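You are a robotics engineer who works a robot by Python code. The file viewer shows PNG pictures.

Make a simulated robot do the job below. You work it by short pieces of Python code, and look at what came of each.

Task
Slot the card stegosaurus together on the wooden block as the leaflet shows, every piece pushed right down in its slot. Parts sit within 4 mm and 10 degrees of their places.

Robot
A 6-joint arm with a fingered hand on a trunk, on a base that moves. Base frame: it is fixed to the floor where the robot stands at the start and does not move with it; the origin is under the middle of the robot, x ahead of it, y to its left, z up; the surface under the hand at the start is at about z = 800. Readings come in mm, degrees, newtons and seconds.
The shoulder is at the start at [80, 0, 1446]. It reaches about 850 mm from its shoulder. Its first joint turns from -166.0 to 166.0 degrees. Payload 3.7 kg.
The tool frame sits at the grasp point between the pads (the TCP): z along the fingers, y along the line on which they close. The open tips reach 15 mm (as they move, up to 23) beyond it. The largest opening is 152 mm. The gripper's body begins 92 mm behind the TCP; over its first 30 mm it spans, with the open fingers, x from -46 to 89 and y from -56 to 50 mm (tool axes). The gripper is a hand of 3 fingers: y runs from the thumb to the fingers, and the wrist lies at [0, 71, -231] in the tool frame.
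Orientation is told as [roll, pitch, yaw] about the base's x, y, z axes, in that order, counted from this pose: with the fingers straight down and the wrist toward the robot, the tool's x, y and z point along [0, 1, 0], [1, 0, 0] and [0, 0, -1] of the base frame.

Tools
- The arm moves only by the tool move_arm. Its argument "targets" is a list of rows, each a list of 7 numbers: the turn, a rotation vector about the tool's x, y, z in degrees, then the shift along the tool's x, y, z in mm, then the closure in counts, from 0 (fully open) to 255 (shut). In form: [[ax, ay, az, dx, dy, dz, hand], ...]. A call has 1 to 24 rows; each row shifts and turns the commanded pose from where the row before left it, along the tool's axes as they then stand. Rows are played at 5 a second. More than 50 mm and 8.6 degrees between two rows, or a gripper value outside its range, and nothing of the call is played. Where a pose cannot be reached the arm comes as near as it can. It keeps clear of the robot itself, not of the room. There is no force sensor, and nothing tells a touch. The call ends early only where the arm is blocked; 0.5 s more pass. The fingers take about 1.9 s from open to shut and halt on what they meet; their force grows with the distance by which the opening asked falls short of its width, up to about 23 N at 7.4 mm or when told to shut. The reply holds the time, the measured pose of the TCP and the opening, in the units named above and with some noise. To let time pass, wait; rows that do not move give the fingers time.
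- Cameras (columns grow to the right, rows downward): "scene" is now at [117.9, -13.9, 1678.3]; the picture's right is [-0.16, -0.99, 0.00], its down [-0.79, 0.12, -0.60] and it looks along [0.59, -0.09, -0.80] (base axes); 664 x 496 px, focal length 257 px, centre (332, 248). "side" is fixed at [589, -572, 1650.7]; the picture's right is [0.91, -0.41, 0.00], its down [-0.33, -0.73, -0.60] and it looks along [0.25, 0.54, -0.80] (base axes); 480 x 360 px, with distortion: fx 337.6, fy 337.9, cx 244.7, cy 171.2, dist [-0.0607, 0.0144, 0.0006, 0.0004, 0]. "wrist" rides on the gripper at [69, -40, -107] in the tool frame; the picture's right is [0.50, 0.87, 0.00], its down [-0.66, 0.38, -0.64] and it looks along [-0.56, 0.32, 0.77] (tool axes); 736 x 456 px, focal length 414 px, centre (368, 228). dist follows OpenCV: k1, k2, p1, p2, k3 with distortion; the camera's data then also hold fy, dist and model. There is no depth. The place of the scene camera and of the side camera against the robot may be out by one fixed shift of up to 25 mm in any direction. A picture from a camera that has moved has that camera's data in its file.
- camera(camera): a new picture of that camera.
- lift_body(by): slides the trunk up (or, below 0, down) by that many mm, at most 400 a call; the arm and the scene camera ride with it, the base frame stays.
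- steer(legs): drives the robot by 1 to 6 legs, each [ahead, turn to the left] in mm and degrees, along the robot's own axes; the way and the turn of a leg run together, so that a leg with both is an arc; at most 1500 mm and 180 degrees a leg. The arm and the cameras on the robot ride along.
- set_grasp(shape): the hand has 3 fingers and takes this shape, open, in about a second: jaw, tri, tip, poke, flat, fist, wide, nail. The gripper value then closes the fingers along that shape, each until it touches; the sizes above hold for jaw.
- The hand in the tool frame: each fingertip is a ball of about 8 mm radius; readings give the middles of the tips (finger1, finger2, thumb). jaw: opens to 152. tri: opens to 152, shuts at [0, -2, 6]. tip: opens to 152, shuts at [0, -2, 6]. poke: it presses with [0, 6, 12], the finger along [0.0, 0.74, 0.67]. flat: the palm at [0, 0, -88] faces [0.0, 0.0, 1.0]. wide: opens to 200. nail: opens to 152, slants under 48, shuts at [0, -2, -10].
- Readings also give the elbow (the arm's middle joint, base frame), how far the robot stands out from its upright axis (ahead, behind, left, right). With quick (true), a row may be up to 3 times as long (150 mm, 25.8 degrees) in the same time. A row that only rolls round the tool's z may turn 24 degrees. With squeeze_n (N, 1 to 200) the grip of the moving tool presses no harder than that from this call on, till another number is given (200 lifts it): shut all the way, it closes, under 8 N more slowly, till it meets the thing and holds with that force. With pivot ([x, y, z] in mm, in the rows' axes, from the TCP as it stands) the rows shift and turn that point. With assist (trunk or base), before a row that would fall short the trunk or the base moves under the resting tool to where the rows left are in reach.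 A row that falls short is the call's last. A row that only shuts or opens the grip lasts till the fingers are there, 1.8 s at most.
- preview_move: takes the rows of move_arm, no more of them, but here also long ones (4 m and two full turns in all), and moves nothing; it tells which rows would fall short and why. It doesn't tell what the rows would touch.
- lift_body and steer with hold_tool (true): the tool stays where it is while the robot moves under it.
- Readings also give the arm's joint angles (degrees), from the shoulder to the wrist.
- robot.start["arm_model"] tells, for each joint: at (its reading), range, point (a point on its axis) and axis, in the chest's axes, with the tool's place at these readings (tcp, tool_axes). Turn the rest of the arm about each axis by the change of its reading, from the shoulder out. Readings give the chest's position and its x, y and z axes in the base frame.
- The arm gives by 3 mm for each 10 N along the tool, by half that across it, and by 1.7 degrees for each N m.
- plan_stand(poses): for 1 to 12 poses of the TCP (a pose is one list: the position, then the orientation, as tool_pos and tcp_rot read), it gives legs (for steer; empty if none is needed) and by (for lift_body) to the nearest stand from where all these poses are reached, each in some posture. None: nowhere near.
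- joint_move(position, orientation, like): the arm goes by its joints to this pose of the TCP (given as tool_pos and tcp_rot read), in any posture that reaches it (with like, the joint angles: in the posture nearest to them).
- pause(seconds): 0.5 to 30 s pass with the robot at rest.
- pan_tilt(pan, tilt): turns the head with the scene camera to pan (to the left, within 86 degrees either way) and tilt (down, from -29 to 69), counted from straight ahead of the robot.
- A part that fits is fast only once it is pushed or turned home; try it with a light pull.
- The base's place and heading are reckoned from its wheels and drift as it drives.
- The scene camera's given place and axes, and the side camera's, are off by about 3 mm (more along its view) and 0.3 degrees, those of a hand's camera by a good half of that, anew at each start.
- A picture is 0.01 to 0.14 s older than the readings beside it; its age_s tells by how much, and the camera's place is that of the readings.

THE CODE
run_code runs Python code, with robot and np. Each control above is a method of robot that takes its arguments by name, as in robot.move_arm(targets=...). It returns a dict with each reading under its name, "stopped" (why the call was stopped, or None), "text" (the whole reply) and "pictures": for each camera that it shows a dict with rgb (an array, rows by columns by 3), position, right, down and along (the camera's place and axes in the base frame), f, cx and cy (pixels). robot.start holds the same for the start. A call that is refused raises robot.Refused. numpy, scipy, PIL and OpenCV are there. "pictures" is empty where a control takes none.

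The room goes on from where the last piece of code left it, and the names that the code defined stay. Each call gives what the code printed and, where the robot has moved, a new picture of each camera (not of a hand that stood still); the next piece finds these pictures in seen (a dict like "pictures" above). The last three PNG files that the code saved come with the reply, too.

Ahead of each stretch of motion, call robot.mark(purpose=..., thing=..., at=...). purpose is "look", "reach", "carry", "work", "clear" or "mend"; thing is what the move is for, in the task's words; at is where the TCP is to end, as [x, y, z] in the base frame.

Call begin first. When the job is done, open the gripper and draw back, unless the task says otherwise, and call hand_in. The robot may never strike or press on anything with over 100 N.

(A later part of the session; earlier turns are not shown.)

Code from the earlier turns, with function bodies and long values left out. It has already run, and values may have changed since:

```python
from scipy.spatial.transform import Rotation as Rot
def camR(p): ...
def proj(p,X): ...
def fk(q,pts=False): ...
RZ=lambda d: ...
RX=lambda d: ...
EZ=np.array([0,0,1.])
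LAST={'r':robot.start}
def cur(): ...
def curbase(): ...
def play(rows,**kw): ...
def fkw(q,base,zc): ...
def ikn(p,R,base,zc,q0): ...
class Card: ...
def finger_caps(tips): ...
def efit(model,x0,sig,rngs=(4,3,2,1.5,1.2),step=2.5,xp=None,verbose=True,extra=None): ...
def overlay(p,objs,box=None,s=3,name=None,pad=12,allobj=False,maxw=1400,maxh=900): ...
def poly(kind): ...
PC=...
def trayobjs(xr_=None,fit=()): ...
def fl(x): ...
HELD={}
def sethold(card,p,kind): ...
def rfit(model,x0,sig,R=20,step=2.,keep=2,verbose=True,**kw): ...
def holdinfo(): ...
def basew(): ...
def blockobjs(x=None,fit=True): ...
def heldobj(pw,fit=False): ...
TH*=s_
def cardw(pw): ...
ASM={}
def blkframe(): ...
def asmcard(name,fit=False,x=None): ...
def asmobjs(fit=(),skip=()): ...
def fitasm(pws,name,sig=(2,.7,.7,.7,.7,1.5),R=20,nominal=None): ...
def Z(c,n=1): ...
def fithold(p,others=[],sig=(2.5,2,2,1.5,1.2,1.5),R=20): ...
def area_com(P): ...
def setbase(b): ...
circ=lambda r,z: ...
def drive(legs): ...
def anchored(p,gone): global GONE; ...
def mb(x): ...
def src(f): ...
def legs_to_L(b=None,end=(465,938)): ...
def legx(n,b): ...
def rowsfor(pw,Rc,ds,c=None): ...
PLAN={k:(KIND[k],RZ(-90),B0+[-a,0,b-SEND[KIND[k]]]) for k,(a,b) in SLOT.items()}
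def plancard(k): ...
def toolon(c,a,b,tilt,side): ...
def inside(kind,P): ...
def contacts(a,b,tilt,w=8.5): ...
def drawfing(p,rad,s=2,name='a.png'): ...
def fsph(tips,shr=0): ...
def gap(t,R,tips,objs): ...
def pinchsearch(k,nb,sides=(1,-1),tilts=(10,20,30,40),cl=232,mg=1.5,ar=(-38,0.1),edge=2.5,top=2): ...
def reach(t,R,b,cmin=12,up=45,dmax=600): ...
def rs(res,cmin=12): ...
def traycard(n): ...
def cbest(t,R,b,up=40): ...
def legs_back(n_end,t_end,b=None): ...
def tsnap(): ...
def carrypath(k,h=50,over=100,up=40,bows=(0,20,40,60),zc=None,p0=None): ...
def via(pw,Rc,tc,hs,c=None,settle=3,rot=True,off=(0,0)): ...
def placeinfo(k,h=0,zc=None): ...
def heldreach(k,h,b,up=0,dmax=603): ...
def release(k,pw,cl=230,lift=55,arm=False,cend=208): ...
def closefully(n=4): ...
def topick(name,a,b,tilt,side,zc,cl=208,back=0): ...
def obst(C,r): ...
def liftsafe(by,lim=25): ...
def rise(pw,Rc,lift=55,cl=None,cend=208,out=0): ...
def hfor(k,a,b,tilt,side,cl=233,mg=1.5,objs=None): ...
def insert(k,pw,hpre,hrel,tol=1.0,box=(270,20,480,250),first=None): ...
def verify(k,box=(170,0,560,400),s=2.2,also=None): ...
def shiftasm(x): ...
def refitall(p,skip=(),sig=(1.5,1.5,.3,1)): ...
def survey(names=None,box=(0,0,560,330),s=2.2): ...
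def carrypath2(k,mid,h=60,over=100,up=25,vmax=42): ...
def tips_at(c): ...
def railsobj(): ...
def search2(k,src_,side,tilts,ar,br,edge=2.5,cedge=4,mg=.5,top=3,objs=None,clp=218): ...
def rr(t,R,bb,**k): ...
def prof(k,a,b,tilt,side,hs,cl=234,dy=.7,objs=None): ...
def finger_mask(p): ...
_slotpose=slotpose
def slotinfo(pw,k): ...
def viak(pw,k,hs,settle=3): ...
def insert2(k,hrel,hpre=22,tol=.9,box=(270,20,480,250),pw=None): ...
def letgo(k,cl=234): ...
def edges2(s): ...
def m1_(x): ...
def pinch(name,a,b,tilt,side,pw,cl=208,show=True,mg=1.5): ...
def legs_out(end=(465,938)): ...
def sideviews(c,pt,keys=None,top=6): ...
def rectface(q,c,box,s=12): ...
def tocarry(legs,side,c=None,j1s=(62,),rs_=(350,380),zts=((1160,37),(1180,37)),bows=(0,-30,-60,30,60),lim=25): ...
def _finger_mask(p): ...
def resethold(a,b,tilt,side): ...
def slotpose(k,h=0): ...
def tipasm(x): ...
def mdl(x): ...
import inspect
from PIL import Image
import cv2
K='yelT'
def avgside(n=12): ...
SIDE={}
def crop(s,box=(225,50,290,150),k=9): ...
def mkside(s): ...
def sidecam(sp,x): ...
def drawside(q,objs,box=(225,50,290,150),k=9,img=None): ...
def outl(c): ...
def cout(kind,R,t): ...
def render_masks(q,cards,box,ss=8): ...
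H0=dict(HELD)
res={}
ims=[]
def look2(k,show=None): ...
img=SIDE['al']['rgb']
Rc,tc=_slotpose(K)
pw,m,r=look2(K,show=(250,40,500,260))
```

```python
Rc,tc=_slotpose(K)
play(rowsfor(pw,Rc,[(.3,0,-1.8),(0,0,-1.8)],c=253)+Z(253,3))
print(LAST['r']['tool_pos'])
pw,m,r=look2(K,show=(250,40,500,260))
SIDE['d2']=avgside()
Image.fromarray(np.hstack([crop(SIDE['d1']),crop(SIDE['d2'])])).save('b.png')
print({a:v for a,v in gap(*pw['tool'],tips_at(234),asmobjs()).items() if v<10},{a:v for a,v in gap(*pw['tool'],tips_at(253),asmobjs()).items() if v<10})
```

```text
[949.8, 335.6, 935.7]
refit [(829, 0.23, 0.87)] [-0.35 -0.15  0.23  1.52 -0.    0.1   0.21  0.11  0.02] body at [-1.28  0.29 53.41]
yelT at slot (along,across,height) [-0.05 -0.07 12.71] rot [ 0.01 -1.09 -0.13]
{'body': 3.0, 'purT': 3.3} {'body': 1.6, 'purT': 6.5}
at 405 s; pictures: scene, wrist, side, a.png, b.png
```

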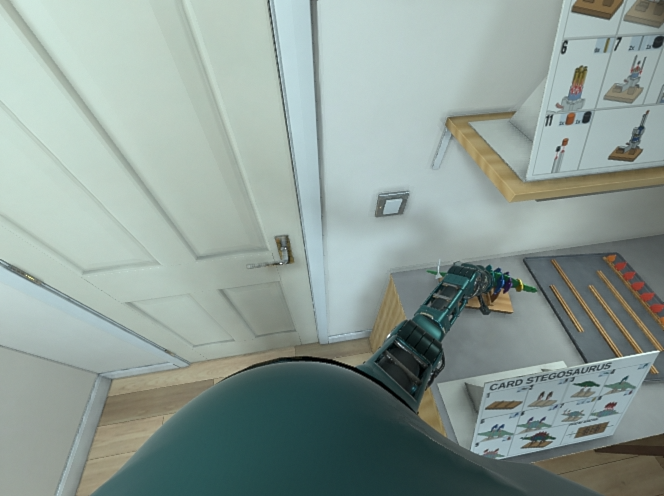

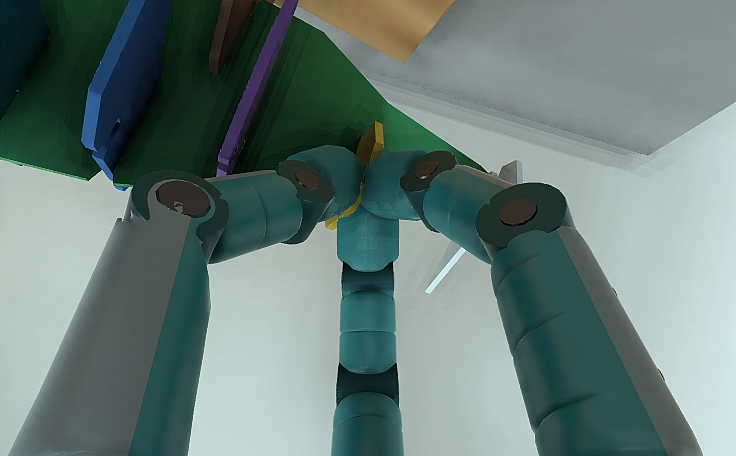

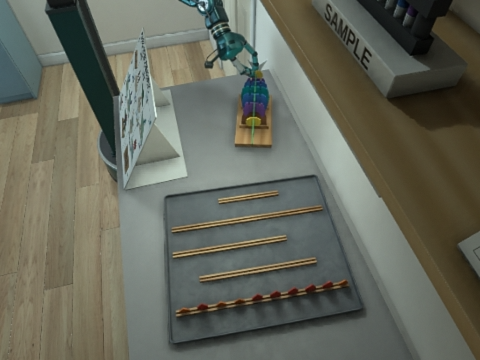

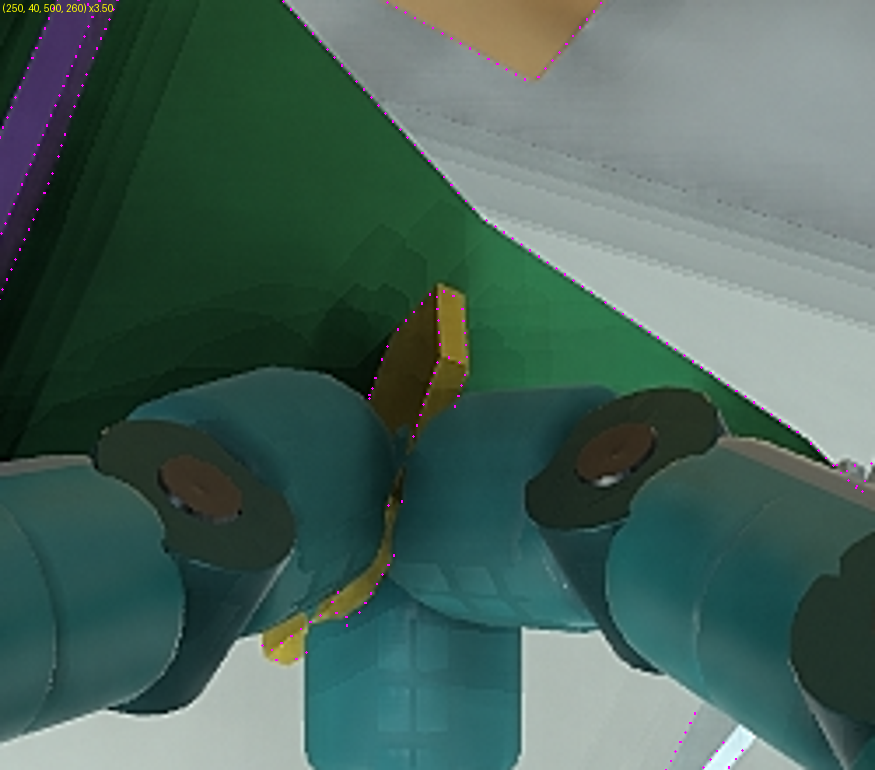

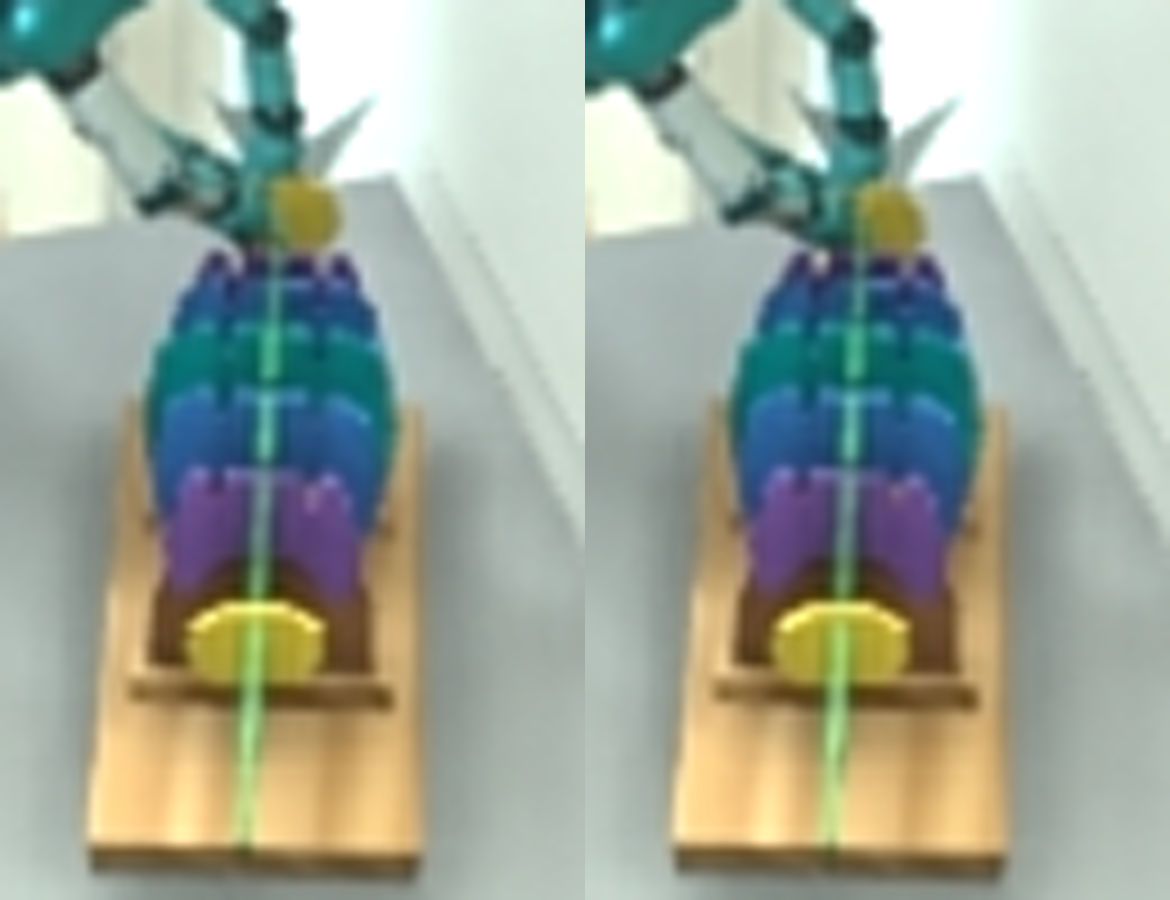

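```python
Rc,tc=_slotpose(K)
letgo(K,cl=234)
pw=verify(K,box=(200,30,560,300),s=3)
```

```text
open [[6.1, 4.5, 4.6], [-8.6, 5.0, 4.1], [-0.1, -13.8, 5.6]]
block fit [(809, 0.23, 0.86)] shift [-0.13 -0.22  0.1   0.01 -0.04  0.16]
refit [(809, 0.24, 0.86)] [ 0.16  0.11 -0.01  0.02 -0.02  0.13 -0.21  0.08 -0.09] body at [-1.49  0.35 53.41]
coarse [0.5, 0.47] fit [(53, 0.16, 0.55)]
yelT change [-0.59 -0.03 -1.05  0.08 -0.27  2.7 ] sd [0.44 1.66 0.28 0.48 0.14 0.58] -> at [97.99 -0.33 75.63] rot [-0.46  0.85 -1.19] off [-1.51 -0.53  3.03]
at 406 s; pictures: scene, wrist, side, a.png
```

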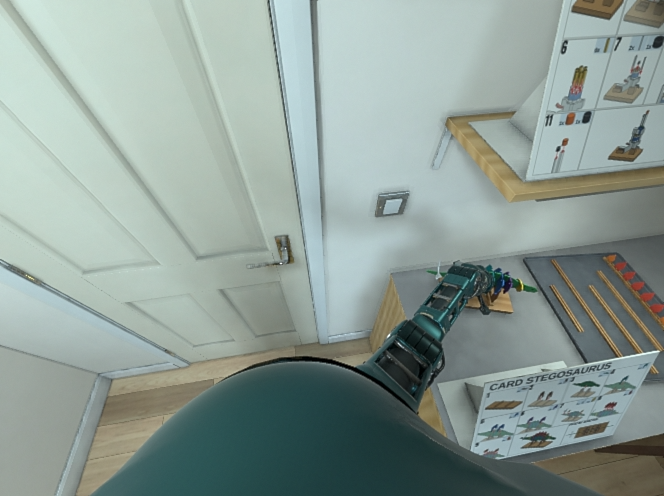

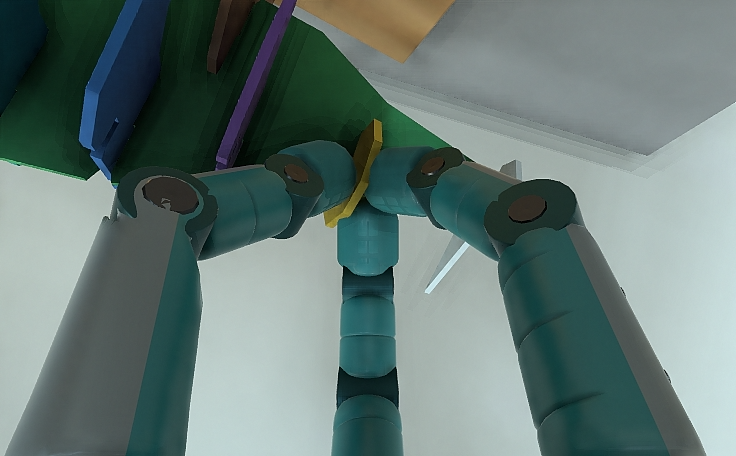

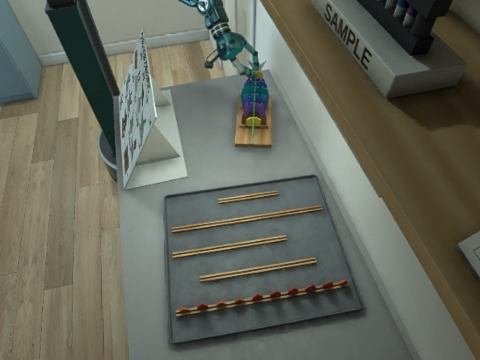

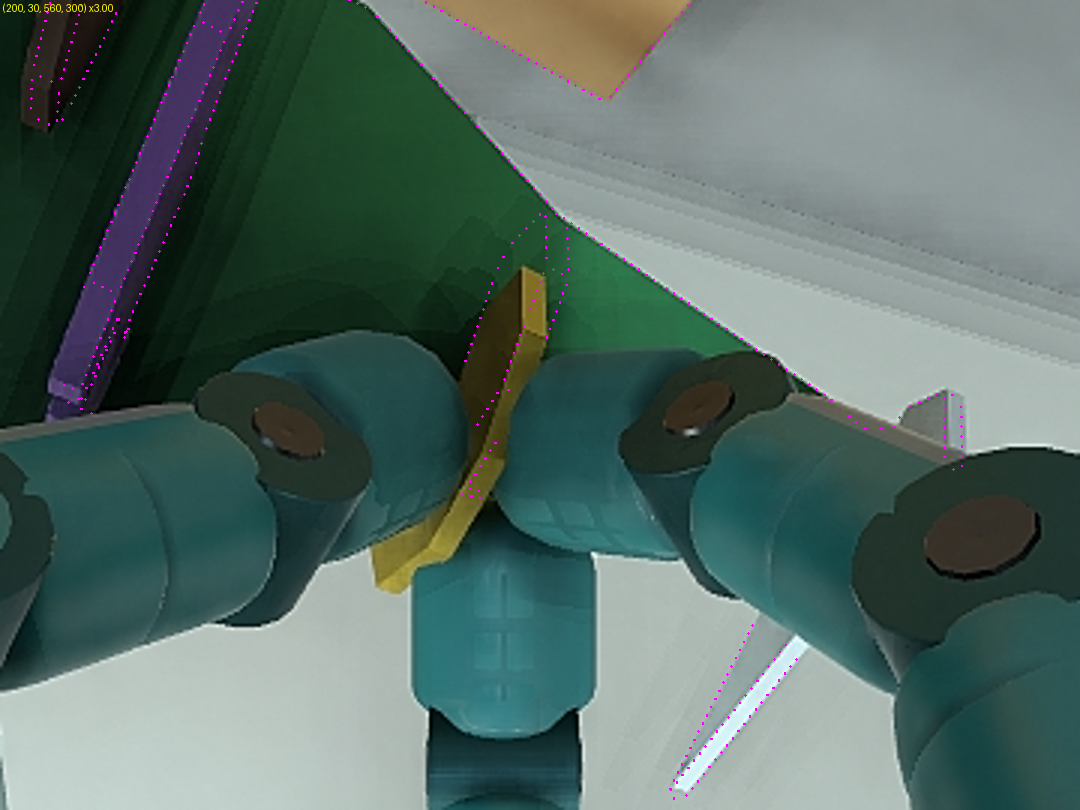

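```python
Rb,tb=blkframe(); R2,t2=slotpose(K,11.5); ASM[K]=('yel',Rb.T@R2,Rb.T@(t2-tb))
fitasm([pw],K,sig=(3,3,3,.5,.7,2),R=12)
overlay(pw,blockobjs()+asmobjs(('all',)),box=(280,90,440,250),s=5,name='a.png')
c=asmcard(K); tp=np.array(LAST['r']['fingertips'])
print('tips in card',(c.R.T@((pw['tool'][0]+tp@pw['tool'][1].T)-c.t).T).T)
for cl in (234,230,226,222,218):
    print(cl,tips_at(cl).round(1).tolist(),{a:v for a,v in gap(*pw['tool'],tips_at(cl),asmobjs()).items() if v<10})
print(gap(*pw['tool'],tp,asmobjs()))
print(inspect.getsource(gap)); 
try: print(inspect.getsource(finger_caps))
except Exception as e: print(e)
```

```text
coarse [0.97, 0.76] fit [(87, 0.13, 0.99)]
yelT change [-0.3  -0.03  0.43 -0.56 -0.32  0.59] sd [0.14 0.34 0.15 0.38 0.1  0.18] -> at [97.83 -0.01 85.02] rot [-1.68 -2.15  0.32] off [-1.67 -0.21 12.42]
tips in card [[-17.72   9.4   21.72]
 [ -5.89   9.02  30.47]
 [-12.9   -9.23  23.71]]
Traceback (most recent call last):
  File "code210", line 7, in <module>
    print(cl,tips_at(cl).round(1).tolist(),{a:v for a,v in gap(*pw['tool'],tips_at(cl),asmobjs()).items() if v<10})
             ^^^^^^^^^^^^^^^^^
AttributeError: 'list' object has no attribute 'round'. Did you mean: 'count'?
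at 406 s; pictures: a.png
```

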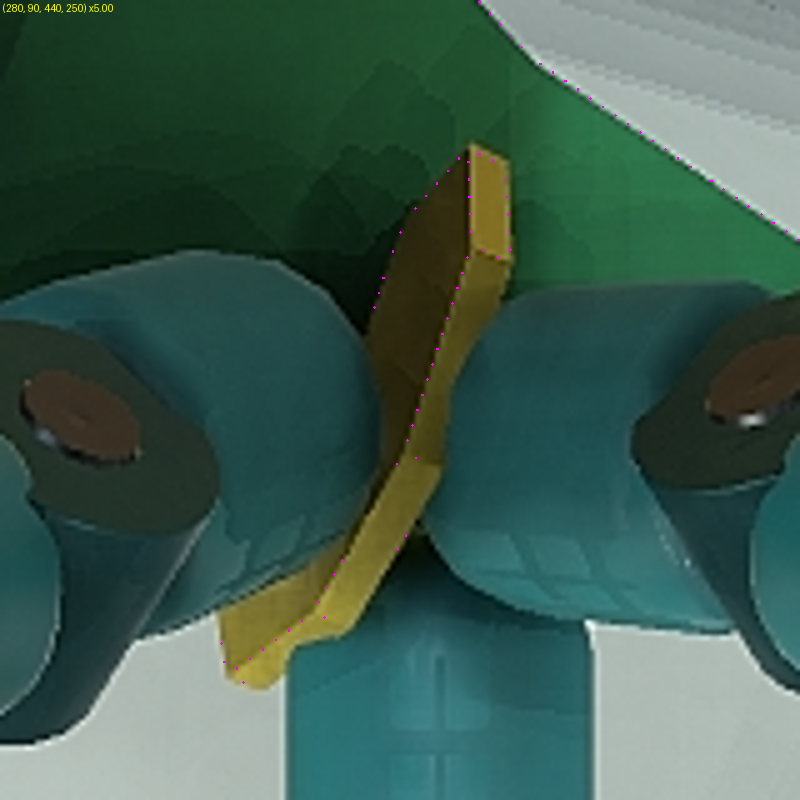

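```python
tp=np.array(LAST['r']['fingertips'])
for cl in (234,230,226,222):
    print(cl,np.round(tips_at(cl),1).tolist(),{a:v for a,v in gap(*pw['tool'],tips_at(cl),asmobjs()).items() if v<10})
print({a:v for a,v in gap(*pw['tool'],tp,asmobjs()).items() if v<10})
```

```text
234 [[12.2, 6.9, 6.0], [-12.2, 6.9, 6.0], [0.0, -14.1, 6.0]] {'body': 2.9, 'purT': 3.6, 'yelT': -0.3}
230 [[13.2, 7.5, 6.0], [-13.2, 7.5, 6.0], [0.0, -15.2, 6.0]] {'body': 3.4, 'purT': 3.0, 'yelT': 0.8}
226 [[14.3, 8.1, 6.0], [-14.3, 8.1, 6.0], [0.0, -16.5, 6.0]] {'body': 4.0, 'purT': 2.4, 'yelT': 1.3}
222 [[15.3, 8.7, 6.0], [-15.3, 8.7, 6.0], [0.0, -17.7, 6.0]] {'body': 4.1, 'purT': 1.9, 'yelT': 1.9}
{'body': 3.5, 'purT': 3.8, 'yelT': -1.4}
at 406 s; pictures: none, as the robot has not moved
```

```python
play(Z(228)+Z(228,2)); print(LAST['r']['fingertips'])
Rc,tc=_slotpose(K); Rb,tb=blkframe(); ASM[K]=('yel',Rb.T@Rc,Rb.T@(tc-tb))
pw=verify(K,box=(200,30,560,300),s=3)
```

```text
[[12.6, 8.2, 6.8], [-13.2, 7.6, 4.7], [0.4, -15.7, 6.8]]
block fit [(812, 0.26, 0.85)] shift [ 0.28  0.3   0.03 -0.15  0.05  0.15]
refit [(813, 0.25, 0.85)] [-0.02 -0.26  0.01 -0.06  0.01  0.18  0.29  0.18  0.21] body at [-1.2   0.59 53.41]
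coarse [0.96] fit [(138, 0.14, 1.0)]
yelT change [-0.39 -0.07  1.04 -0.62  0.07  0.46] sd [0.16 0.48 0.15 0.4  0.09 0.26] -> at [98.63  0.58 73.4 ] rot [-0.25  1.01  0.89] off [-0.87  0.38  0.8 ]
at 407 s; pictures: scene, wrist, side, a.png
```

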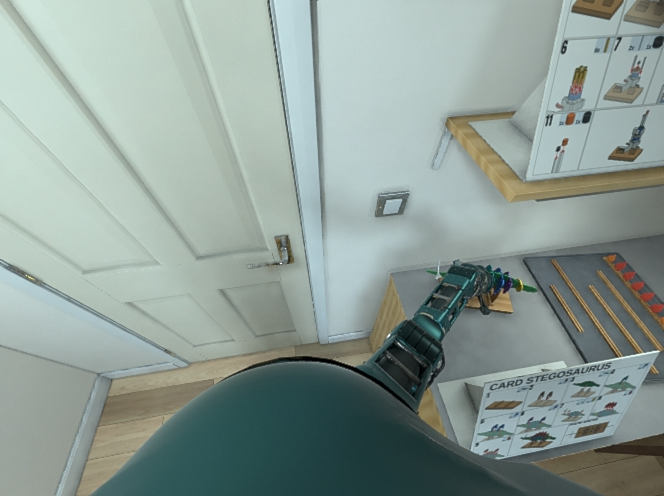

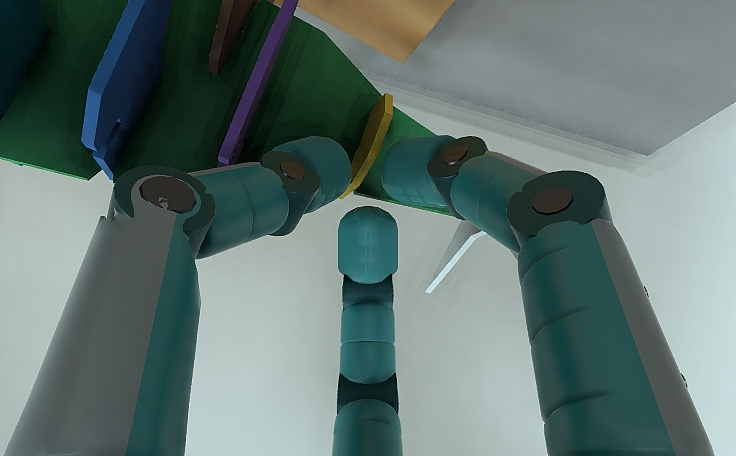

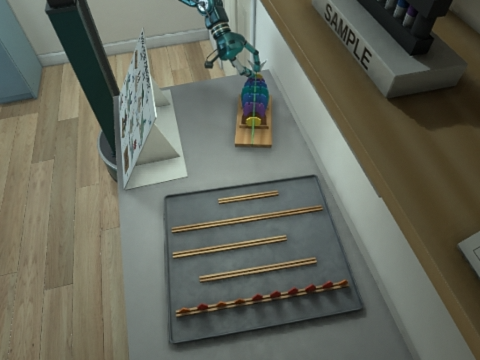

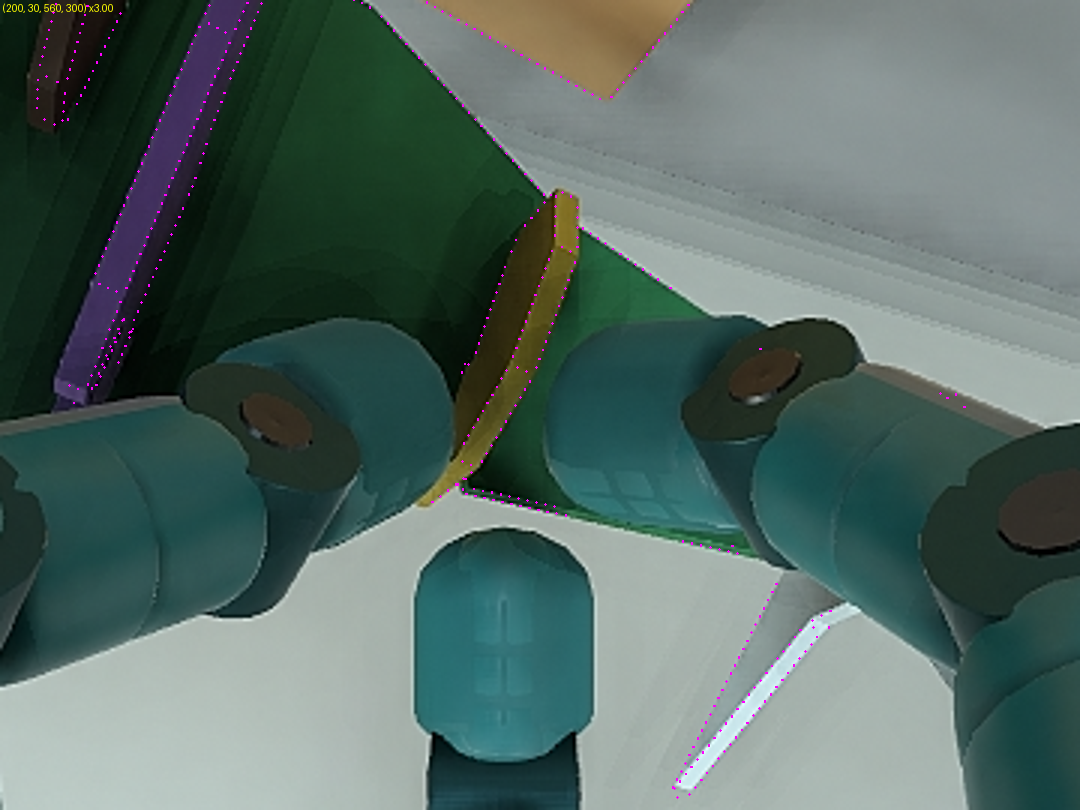

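```python
t0,R0=pw['tool']; Rc,tc=_slotpose(K)
for out in (0,.3):
  for u in (0,4,8,14,22,32,45,60):
    print(out,u,{a:v for a,v in gap(t0+Rc@[-out*u,0,u],R0,tips_at(228),asmobjs()).items() if v<12})
print(basew(),curbase())
print(legs_back(127,130))
```

```text
0 0 {'body': 3.9, 'purT': 2.5, 'yelT': 2.3}
0 4 {'body': 4.1, 'purT': 5.0, 'yelT': 3.7}
0 8 {'body': 4.8, 'purT': 7.0, 'yelT': 5.6}
0 14 {'body': 7.4, 'purT': 10.9, 'yelT': 9.1}
0 22 {}
0 32 {}
0 45 {}
0 60 {}
0.3 0 {'body': 3.9, 'purT': 2.5, 'yelT': 2.3}
0.3 4 {'body': 5.3, 'purT': 5.4, 'yelT': 4.1}
0.3 8 {'body': 7.0, 'purT': 7.7, 'yelT': 6.6}
0.3 14 {'body': 10.9, 'purT': 11.6, 'yelT': 11.2}
0.3 22 {}
0.3 32 {}
0.3 45 {}
0.3 60 {}
[453.43 918.6    0.32] ((553.8, 897.0, -8.8), 1446.1)
[[8.567427251405835, -0.31752363247812454], [-526.2167694762903, 90.0], [-453.62498868824287, 0.0]]
at 407 s; pictures: none, as the robot has not moved
```

```python
robot.mark(purpose='clear',thing='yellow piece',at=fl(cur()[0]+EZ*55))
rise(pw,Rc,55,cl=228,cend=208,out=.2)
pw=survey(box=(0,0,600,300),s=2.2)
```

```text
refit [(842, 0.17, 0.93)] [-0.79 -0.27 -0.01 -1.48 -0.02  0.03 -0.6   0.02 -0.76] body at [-1.8   0.4  53.41]
coarse [0.94] fit [(561, 0.16, 0.97)]
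body change [ 0.11 -0.08 -0.12 -0.11 -0.12  0.11] sd [0.1  0.04 0.07 0.04 0.16 0.08] -> at [-1.69  0.52 53.52] rot [-0.21  0.05 -0.26] off [-1.39  0.32  0.42]
coarse [0.96] fit [(59, 0.09, 1.0)]
teal change [-0.07 -0.3  -0.3   0.3   0.1   0.58] sd [0.48 0.28 0.24 0.62 0.56 0.28] -> at [-1.58 -0.13 65.6 ] rot [ 0.22  0.17 -2.2 ] off [-1.28 -0.33 -0.  ]
coarse [0.91] fit [(93, 0.15, 0.94)]
blueT change [-0.2  -0.15 -0.06 -0.04 -0.14  0.12] sd [0.37 0.18 0.11 0.61 0.38 0.29] -> at [27.77 -0.17 69.01] rot [-0.15 -0.07 -1.11] off [-1.83 -0.37  0.81]
coarse [0.96, 0.87] fit [(134, 0.15, 0.92)]
purT change [-0.02 -0.14  0.08 -0.15 -0.02  0.2 ] sd [0.17 0.2  0.09 0.61 0.15 0.32] -> at [58.11  0.21 67.79] rot [ 0.21 -0.09  0.17] off [-1.29  0.01  1.39]
coarse [0.67, 0.61] fit [(113, 0.28, 0.82)]
spk change [ 0.14  0.53 -0.4  -0.32  0.04 -0.06] sd [0.3  0.21 0.3  0.44 0.25 0.44] -> at [157.89   0.72  70.51] rot [ 0.8  -0.25  1.1 ] off [-1.41  0.52  1.01]
coarse [0.99] fit [(120, 0.11, 0.99)]
yelT change [ 0.03  0.39 -0.16 -0.11 -0.08  0.22] sd [0.14 0.42 0.13 0.55 0.1  0.36] -> at [97.94  0.77 73.61] rot [-0.24  0.65  0.74] off [-1.56  0.57  1.01]
at 409 s; pictures: scene, wrist, side, a.png
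```

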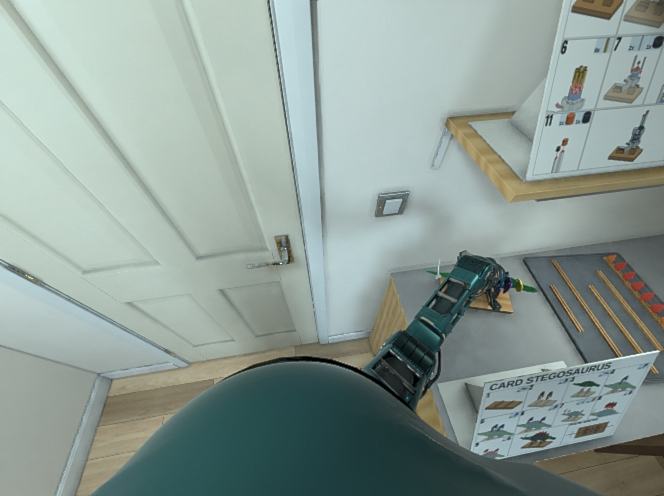

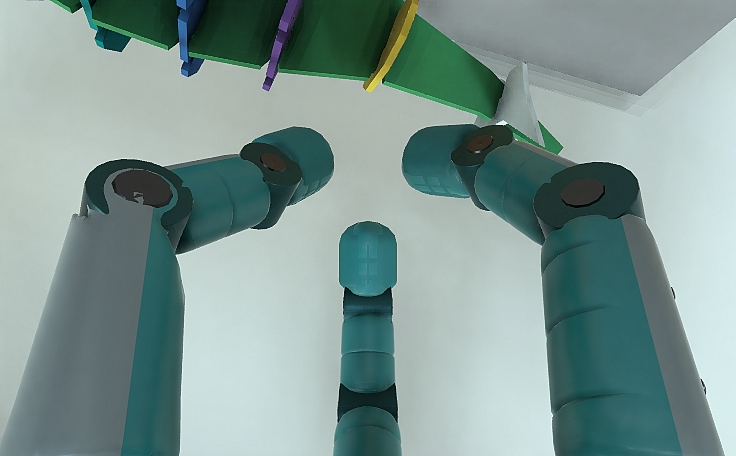

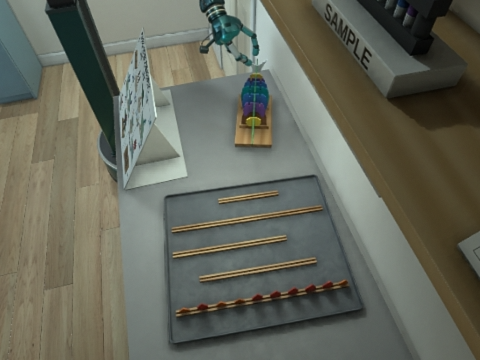

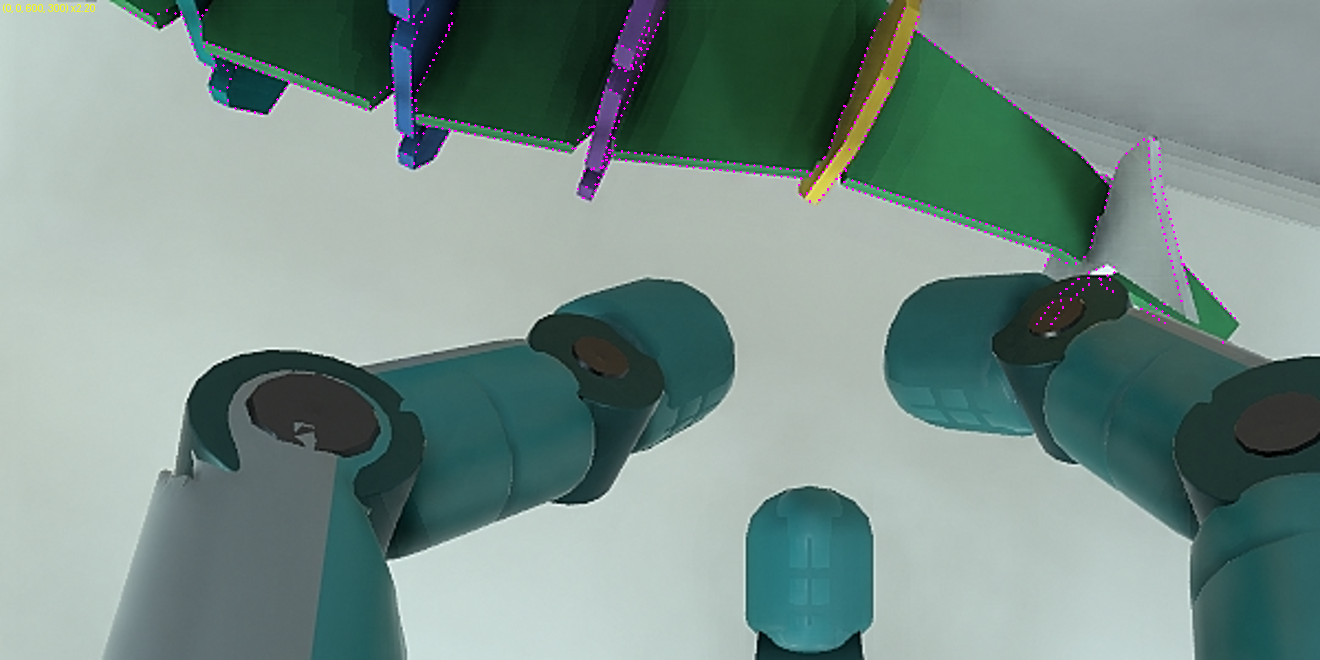

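```python
import time
T0=time.time()
PB={'red':33,'org':24}
def plate_tool(k,tilt,side=1,flip=False,h=3,a=-1.5):
    Rc,tc=_slotpose(k,h); Rc=Rc@RZ(180) if flip else Rc
    c=Card(poly(PLAN[k][0]),TH,Rc,tc); return toolon(c,a,PB[PLAN[k][0]],tilt,side)
def bestc(t,R,b,dmax=601):
    r=reach(t,R,b,up=0,dmax=dmax)
    if not r: return None
    return max(r,key=lambda x:x[0])
for tl in (25,30,35,40,45,50):
    print('tilt',tl)
    for k in ['blueTF','blueTW','tealF','tealW','blueHF','blueHW','purTF','purHF','purHW']:
        t,R=plate_tool(k,tl); row=[]
        for tt in (40,100,165,230):
            bb=bestc(t,R,(158,tt,0)); row.append('   --     ' if bb is None else f'{bb[0]:4.0f}@{bb[1]} ')
        print('  %-7s'%k,*row)
    for n in ['r3','r4','r5','r6','o4']:
        c=traycard(n); t,R=toolon(c,-1.5,PB[PC[n][0]],tl,1); row=[]
        for tt in (40,100,165,230):
            bb=bestc(t,R,(158,tt,0)); row.append('   --     ' if bb is None else f'{bb[0]:4.0f}@{bb[1]} ')
        print('  %-7s'%n,*row)
print(time.time()-T0)
```

```text
tilt 25
Traceback (most recent call last):
  File "code217", line 8, in bestc
    r=reach(t,R,b,up=0,dmax=dmax)
  File "code111", line 8, in reach
    if m>4: res.append((min(obst(*spheres(q,bo,zc)).values()),zc,d,m,q))
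                                  ~~~~~~~^^^^^^^^^
  File "code11", line 8, in spheres
    t,R,P,A=fk(q,True); Rb=RZ(base[2]); o=np.array([base[0],base[1],zc]); P=P@Rb.T+o; t=Rb@t+o; R=Rb@R; A=A@Rb.T
            ~~^^^^^^^^
  File "code4", line 18, in fk
    if pts: return R@T0+t,R@R0c,np.array(out),np.array(ax)
                   ~^~~
ValueError: matmul: Input operand 1 does not have enough dimensions (has 0, gufunc core with signature (n?,k),(k,m?)->(n?,m?) requires 1)
at 409 s; pictures: none, as the robot has not moved
```

```python
am=robot.start['arm_model']; print({k:v for k,v in am.items() if k in('tcp','tool_axes')} if isinstance(am,dict) else am)
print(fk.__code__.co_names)
T0=np.array(am['tcp'],float)
base,zc=curbase(); print(fkw(np.array(LAST['r']['joint angles']),base,zc)[0],cur()[0], ikn(*cur(),base,zc,np.array(LAST['r']['joint angles'])),LAST['r']['joint angles'])
# which globals do helper functions use that I may overwrite?
import types,builtins
used=set()
def names(co):
    s=set(co.co_names)
    for c_ in co.co_consts:
        if isinstance(c_,types.CodeType): s|=names(c_)
    return s
import dis
def gl(co):
    s={i.argval for i in dis.get_instructions(co) if i.opname=='LOAD_GLOBAL'}
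    for c_ in co.co_consts:
        if isinstance(c_,types.CodeType): s|=gl(c_)
    return s
G={}
for n_,f_ in list(globals().items()):
    if isinstance(f_,types.FunctionType) and f_.__code__.co_filename.startswith('code'):
        for g_ in gl(f_.__code__):
            if g_ in globals() and not callable(globals()[g_]) and not isinstance(globals()[g_],types.ModuleType): G.setdefault(g_,[]).append(n_)
print({k:v[:3] for k,v in G.items()})
```

```text
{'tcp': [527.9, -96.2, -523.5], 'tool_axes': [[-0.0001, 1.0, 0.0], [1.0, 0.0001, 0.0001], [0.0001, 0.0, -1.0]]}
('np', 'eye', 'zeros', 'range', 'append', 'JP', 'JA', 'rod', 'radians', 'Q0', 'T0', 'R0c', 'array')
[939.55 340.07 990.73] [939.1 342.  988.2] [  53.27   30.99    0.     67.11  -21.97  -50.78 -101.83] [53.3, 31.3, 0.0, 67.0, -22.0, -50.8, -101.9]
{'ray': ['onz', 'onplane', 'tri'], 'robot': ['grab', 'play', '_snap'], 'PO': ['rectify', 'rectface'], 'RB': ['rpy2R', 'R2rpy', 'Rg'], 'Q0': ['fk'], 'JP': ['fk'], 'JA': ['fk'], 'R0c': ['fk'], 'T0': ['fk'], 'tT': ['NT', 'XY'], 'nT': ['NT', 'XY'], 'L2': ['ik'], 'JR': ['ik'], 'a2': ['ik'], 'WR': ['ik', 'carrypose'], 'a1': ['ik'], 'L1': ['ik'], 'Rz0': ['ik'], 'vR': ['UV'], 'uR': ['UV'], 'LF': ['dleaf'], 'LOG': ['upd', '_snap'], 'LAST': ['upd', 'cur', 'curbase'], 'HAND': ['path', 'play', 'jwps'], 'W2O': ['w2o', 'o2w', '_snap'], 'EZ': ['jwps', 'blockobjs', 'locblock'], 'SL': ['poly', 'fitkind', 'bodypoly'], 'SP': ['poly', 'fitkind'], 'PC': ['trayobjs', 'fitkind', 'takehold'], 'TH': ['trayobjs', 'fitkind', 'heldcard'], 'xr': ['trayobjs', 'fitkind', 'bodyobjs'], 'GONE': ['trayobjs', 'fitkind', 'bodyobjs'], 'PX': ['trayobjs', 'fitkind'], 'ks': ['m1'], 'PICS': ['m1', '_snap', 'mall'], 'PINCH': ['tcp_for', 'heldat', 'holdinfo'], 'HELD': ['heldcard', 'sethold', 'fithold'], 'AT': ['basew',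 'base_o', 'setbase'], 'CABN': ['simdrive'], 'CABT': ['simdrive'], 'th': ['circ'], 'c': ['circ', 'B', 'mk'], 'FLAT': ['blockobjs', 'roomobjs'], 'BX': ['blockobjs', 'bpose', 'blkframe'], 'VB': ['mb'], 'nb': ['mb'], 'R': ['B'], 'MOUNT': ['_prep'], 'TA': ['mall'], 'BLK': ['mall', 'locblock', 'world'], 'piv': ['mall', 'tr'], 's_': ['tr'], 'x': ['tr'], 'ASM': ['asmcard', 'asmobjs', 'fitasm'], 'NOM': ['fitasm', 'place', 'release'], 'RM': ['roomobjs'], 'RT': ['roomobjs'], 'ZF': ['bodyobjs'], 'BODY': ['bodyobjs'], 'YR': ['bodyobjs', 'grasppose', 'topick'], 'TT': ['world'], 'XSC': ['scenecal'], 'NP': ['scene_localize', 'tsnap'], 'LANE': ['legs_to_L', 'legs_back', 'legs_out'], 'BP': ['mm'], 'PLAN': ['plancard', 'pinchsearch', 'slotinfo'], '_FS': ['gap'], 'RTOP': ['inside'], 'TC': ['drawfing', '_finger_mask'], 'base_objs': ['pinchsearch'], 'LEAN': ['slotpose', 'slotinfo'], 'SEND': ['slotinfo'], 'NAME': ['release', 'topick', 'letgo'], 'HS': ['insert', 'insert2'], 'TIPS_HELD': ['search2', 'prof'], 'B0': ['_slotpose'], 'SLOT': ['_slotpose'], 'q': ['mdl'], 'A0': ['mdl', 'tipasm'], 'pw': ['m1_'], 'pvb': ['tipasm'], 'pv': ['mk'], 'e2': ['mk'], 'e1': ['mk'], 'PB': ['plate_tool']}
at 409 s; pictures: none, as the robot has not moved
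```

```python
def ray(p,uv):
    uv=np.asarray(uv,float); x=(uv[...,0]-p['cx'])/p['f']; y=(uv[...,1]-p['cy'])/p.get('fy',p['f'])
    if 'dist' in p:
        k1,k2,p1,p2,k3=p['dist']; x0,y0=x,y
        for i in range(8):
            r2=x*x+y*y; d=1+k1*r2+k2*r2*r2+k3*r2**3; x,y=(x0-2*p1*x*y-p2*(r2+2*x*x))/d,(y0-p1*(r2+2*y*y)-2*p2*x*y)/d
    d=np.stack([x,y,np.ones_like(x)],-1)@camR(p); return d/np.linalg.norm(d,axis=-1,keepdims=True)
tic=time.time()
for tl in (25,30,35,40,45,50):
    print('tilt',tl)
    for k in ['blueTF','blueTW','tealF','tealW','blueHF','blueHW','purTF','purHF','purHW']:
        t,R=plate_tool(k,tl); row=[]
        for tt in (40,100,165,230):
            bb=bestc(t,R,(158,tt,0)); row.append('   --     ' if bb is None else f'{bb[0]:4.0f}@{bb[1]} ')
        print('  %-7s'%k,*row)
    for n in ['r3','r4','r5','r6','o4']:
        c=traycard(n); t,R=toolon(c,-1.5,PB[PC[n][0]],tl,1); row=[]
        for tt in (40,100,165,230):
            bb=bestc(t,R,(158,tt,0)); row.append('   --     ' if bb is None else f'{bb[0]:4.0f}@{bb[1]} ')
        print('  %-7s'%n,*row)
print(time.time()-tic)
```

```text
tilt 25
  blueTF     --        24@1250    48@1330    66@1370 
  blueTW     --         --         --        -1@1220 
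  tealF     19@1230    57@1340    67@1380    75@1400 
  tealW      --         --        31@1280    35@1300 
  blueHF    45@1320    69@1380    81@1410    86@1420 
  blueHW     --        31@1280    46@1320    50@1330 
  purTF      --         --         6@1240    25@1300 
  purHF     50@1360    57@1390    66@1410    65@1410 
  purHW     14@1260    36@1320    42@1340    34@1330 
  r3        79@1360    79@1310    79@1210     --     
  r4        79@1280    79@1200     --         --     
  r5        79@1130     --         --         --     
  r6         --         --         --         --     
  o4         --         --         --         --     
tilt 30
  blueTF     --        34@1300    48@1350    63@1380 
  blueTW     --         --        -2@1220    18@1270 
  tealF     37@1300    55@1360    74@1400    76@1410 
  tealW      --        14@1250    40@1310    41@1320 
  blueHF    50@1350    63@1390    80@1420    77@1420 
  blueHW    12@1240    36@1310    47@1340    46@1340 
  purTF      --         --        14@1280    26@1320 
  purHF     56@1380    56@1400    68@1420    61@1410 
  purHW     25@1300    28@1330    39@1350    34@1340 
  r3        74@1380    74@1330    74@1250     --     
  r4        74@1310    74@1240    74@1080     --     
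  r5        74@1200     --         --         --     
  r6         --         --         --         --     
  o4         --         --         --         --     
tilt 35
  blueTF     7@1240    40@1330    53@1370    52@1380 
  blueTW     --         --        17@1270    23@1290 
  tealF     40@1330    59@1380    62@1400    68@1410 
  tealW    -15@1180    25@1290    31@1320    37@1330 
  blueHF    52@1370    61@1400    71@1420    72@1420 
  blueHW    25@1290    35@1330    43@1350    36@1340 
  purTF      --       -10@1230    12@1300    23@1330 
  purHF     53@1390    55@1410    59@1420    54@1410 
  purHW     29@1320    25@1340    29@1350    28@1340 
  r3        68@1390    68@1350    68@1270    68@1140 
  r4        68@1330    68@1270    68@1170     --     
  r5        68@1240    68@1150     --         --     
  r6         --         --         --         --     
  o4         --         --         --         --     
tilt 40
  blueTF    11@1280    32@1340    41@1370    44@1380 
  blueTW     --        -8@1230    17@1290    19@1300 
  tealF     41@1350    58@1390    65@1410    63@1410 
  tealW      2@1250    23@1310    26@1330    26@1330 
  blueHF    51@1380    61@1410    62@1420    65@1420 
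  blueHW    25@1310    30@1340    32@1350    28@1340 
  purTF      --       -10@1260     6@1310    12@1330 
  purHF     43@1390    45@1410    41@1410    39@1400 
  purHW     30@1330    28@1350    22@1350    13@1330 
  r3        62@1380    62@1350    62@1290    62@1180 
  r4        62@1340    62@1290    62@1200     --     
  r5        62@1270    62@1200     --         --     
  r6        62@1150     --         --         --     
  o4         --         --         --         --     
tilt 45
  blueTF    10@1300    30@1350    33@1370    39@1380 
  blueTW   -33@1160    -5@1260    11@1300     8@1300 
  tealF     39@1360    48@1390    46@1400    47@1400 
  tealW      6@1280    17@1320    26@1340    18@1330 
  blueHF    48@1390    50@1410    54@1420    49@1410 
  blueHW    24@1320    31@1350    24@1350    22@1340 
  purTF    -37@1200   -10@1280     5@1320     5@1330 
  purHF     36@1390    38@1410    34@1410    34@1400 
  purHW     36@1340    25@1350    19@1350    11@1330 
  r3        55@1360    55@1350    55@1300    55@1200 
  r4        55@1330    55@1300    55@1220     --     
  r5        55@1280    55@1220    55@1090     --     
  r6        55@1190    55@1060     --         --     
  o4         --         --         --         --     
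tilt 50
  blueTF     5@1310    21@1350    28@1370    26@1370 
  blueTW   -31@1210   -14@1270    -0@1300    -1@1300 
  tealF     27@1360    37@1390    38@1400    41@1400 
  tealW      2@1290     6@1320     8@1330    13@1330 
  blueHF    38@1390    32@1400    36@1410    34@1400 
  blueHW    27@1330    25@1350    19@1350     9@1330 
  purTF    -33@1230   -13@1290    -3@1320     1@1330 
  purHF     33@1390    26@1400    20@1400    11@1380 
  purHW     37@1340    25@1350     8@1340     0@1320 
  r3        47@1340    47@1330    47@1300    47@1220 
  r4        47@1310    47@1290    47@1240    47@1110 
  r5        47@1270    47@1240    47@1130     --     
  r6        47@1210    47@1120     --         --     
  o4         --         --         --         --     
12.281896114349365
at 409 s; pictures: none, as the robot has not moved
```

```python
def plate_pose(k,h,rx=0,rz=0,pb=4):
    R,t=_slotpose(k,0); R2=R@RX(rx)@RZ(rz); return R2,t+R@[0,0,pb+h]-R2@[0,0,pb]
def plate_tool2(k,tilt,h=5,rx=0,rz=0,a=-1.5,b=None,side=1):
    Rc,tc=plate_pose(k,h,rx,rz); c=Card(poly(PLAN[k][0]),TH,Rc,tc); return toolon(c,a,PB[PLAN[k][0]] if b is None else b,tilt,side)
print(poly('red').round(1).tolist()); print(poly('org').round(1).tolist()); print(poly('blue').round(1).tolist())
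for rx,rz in ((0,0),(-3,-2),(-4,-4)):
  for tl in (30,35):
    t,R=plate_tool2('blueTW',tl,rx=rx,rz=rz); row=[]
    for tt in (165,200,230,260,300):
        bb=bestc(t,R,(158,tt,0)); row.append('   --     ' if bb is None else f'{bb[0]:4.0f}@{bb[1]} ')
    objs=asmobjs()+[plancard('blueTF')]
    print(rx,rz,tl,*row,{a:v for a,v in gap(t,R,tips_at(228),objs).items() if v<10})
for n in ['r3','r4']:
  for tl in (30,35,40,45):
    c=traycard(n); t,R=toolon(c,-1.5,33,tl,1); row=[]
    for tt in (165,200,230):
        bb=bestc(t,R,(158,tt,0)); row.append('   --     ' if bb is None else f'{bb[0]:4.0f}@{bb[1]} ')
    oth=[o for o in trayobjs() if getattr(o,'name',None) and o.name!=n and o.name[0] in 'ro' and len(o.name)==2]
    print(n,tl,*row,{a:v for a,v in gap(t,R,tips_at(208),oth).items() if v<15})
for n in ['r5','r6','o4']:
  for tl in (35,40,45,50,55):
    c=traycard(n); t,R=toolon(c,-1.5,PB[PC[n][0]],tl,1); row=[]
    for tt in (-25,0,25,50):
        bb=bestc(t,R,(158,tt,0)); row.append('   --     ' if bb is None else f'{bb[0]:4.0f}@{bb[1]} ')
    print(n,tl,*row)
for k in ['blueHF','blueHW','purHF','purHW']:
  for tl in (35,40,45,50):
    t,R=plate_tool2(k,tl,h=5 if k[0]=='b' else 10,rx=-2 if k[-1]=='W' else 0); row=[]
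    for tt in (-25,0,25,50):
        bb=bestc(t,R,(158,tt,0)); row.append('   --     ' if bb is None else f'{bb[0]:4.0f}@{bb[1]} ')
    print(k,tl,*row)
```

```text
[[1.8, 11.4], [1.8, 3.3], [3.4, 0.0], [10.1, 0.0], [12.9, 29.0], [0.0, 53.2], [-12.9, 29.0], [-10.1, 0.0], [-3.4, 0.0], [-1.8, 3.3], [-1.8, 11.4]]
[[1.8, 11.0], [1.8, 3.3], [3.4, 0.0], [10.0, 0.0], [11.9, 22.1], [0.0, 40.9], [-11.9, 22.1], [-10.0, 0.0], [-3.4, 0.0], [-1.8, 3.3], [-1.8, 11.0]]
[[1.8, 46.1], [1.8, 28.8], [3.4, 25.5], [11.2, 25.5], [23.6, 19.0], [29.2, 0.0], [38.0, 0.0], [40.6, 25.8], [35.0, 52.5], [23.4, 61.3], [19.4, 61.3], [17.8, 57.9], [17.8, 51.2], [14.2, 51.2], [14.2, 57.9], [12.6, 61.3], [-12.6, 61.3], [-14.2, 57.9], [-14.2, 51.2], [-17.8, 51.2], [-17.8, 57.9], [-19.4, 61.3], [-23.4, 61.3], [-35.0, 52.5], [-40.6, 25.8], [-38.0, 0.0], [-29.2, 0.0], [-23.6, 19.0], [-11.2, 25.5], [-3.4, 25.5], [-1.8, 28.8], [-1.8, 46.1]]
0 0 30   -2@1220    16@1260    18@1270    25@1280    20@1270  {'body': -4.3, 'teal': 2.0, 'blueT': 6.6, 'blueTF': 7.8}
0 0 35   17@1270    17@1280    23@1290    24@1290    21@1280  {'body': -5.1, 'teal': 0.1, 'blueT': 5.5, 'blueTF': 7.4}
-3 -2 30   33@1300    40@1320    43@1330    41@1330    43@1330  {'body': -5.4, 'teal': 1.4, 'blueT': 5.8, 'blueTF': 6.1}
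-3 -2 35   32@1320    33@1330    39@1340    38@1340    33@1330  {'body': -6.2, 'teal': -0.6, 'blueT': 4.7, 'blueTF': 5.8}
-4 -4 30   38@1320    46@1340    50@1350    47@1350    48@1350  {'body': -5.9, 'teal': 1.2, 'blueT': 5.2, 'blueTF': 5.0}
-4 -4 35   39@1340    40@1350    47@1360    46@1360    38@1350  {'body': -6.7, 'teal': -0.8, 'blueT': 4.1, 'blueTF': 4.7}
r3 30   74@1250    74@1180     --      {'r2': 7.0}
r3 35   68@1270    68@1220    68@1140  {'r2': 7.2}
r3 40   62@1290    62@1240    62@1180  {'r2': 7.5}
r3 45   55@1300    55@1250    55@1200  {'r2': 7.9}
r4 30   74@1080     --         --      {'r3': 6.9, 'r5': 14.8}
r4 35   68@1170     --         --      {'r3': 7.1}
r4 40   62@1200    62@1120     --      {'r3': 7.4}
r4 45   55@1220    55@1160     --      {'r2': 14.9, 'r3': 7.9}
r5 35   68@1290    68@1280    68@1260    68@1230 
r5 40   62@1310    62@1300    62@1280    62@1260 
r5 45   55@1300    55@1300    55@1290    55@1270 
r5 50   47@1280    47@1270    47@1270    47@1260 
r5 55   39@1240    39@1240    39@1250    39@1240 
r6 35   68@1180    68@1150    68@1100     --     
r6 40   62@1220    62@1200    62@1170    62@1130 
r6 45   55@1240    55@1230    55@1200    55@1170 
r6 50   47@1230    47@1230    47@1220    47@1200 
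r6 55   39@1190    39@1200    39@1200    39@1190 
o4 35    --         --         --         --     
o4 40    --         --         --         --     
o4 45   46@1110    46@1060     --         --     
o4 50   38@1150    38@1120    38@1080     --     
o4 55   30@1120    30@1120    30@1120    30@1080 
blueHF 35   40@1310    47@1340    50@1360    58@1380 
blueHF 40   42@1330    53@1360    48@1370    57@1390 
blueHF 45   46@1350    48@1370    45@1380    44@1390 
blueHF 50   36@1350    38@1370    36@1380    35@1390 
blueHW 35    1@1190    17@1260    30@1300    33@1320 
blueHW 40   21@1260    23@1290    32@1320    27@1330 
blueHW 45   25@1280    29@1310    31@1330    28@1340 
blueHW 50   34@1300    33@1320    28@1330    25@1340 
purHF 35   52@1350    54@1370    60@1390    59@1400 
purHF 40   49@1360    51@1380    49@1390    49@1400 
purHF 45   48@1370    44@1380    49@1400    41@1400 
purHF 50   44@1370    41@1380    39@1390    38@1400 
purHW 35   29@1280    33@1310    35@1330    41@1350 
purHW 40   43@1310    43@1330    37@1340    35@1350 
purHW 45   48@1320    41@1330    44@1350    42@1360 
purHW 50   47@1320    46@1340    43@1350    34@1350
at 409 s; pictures: none, as the robot has not moved
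```

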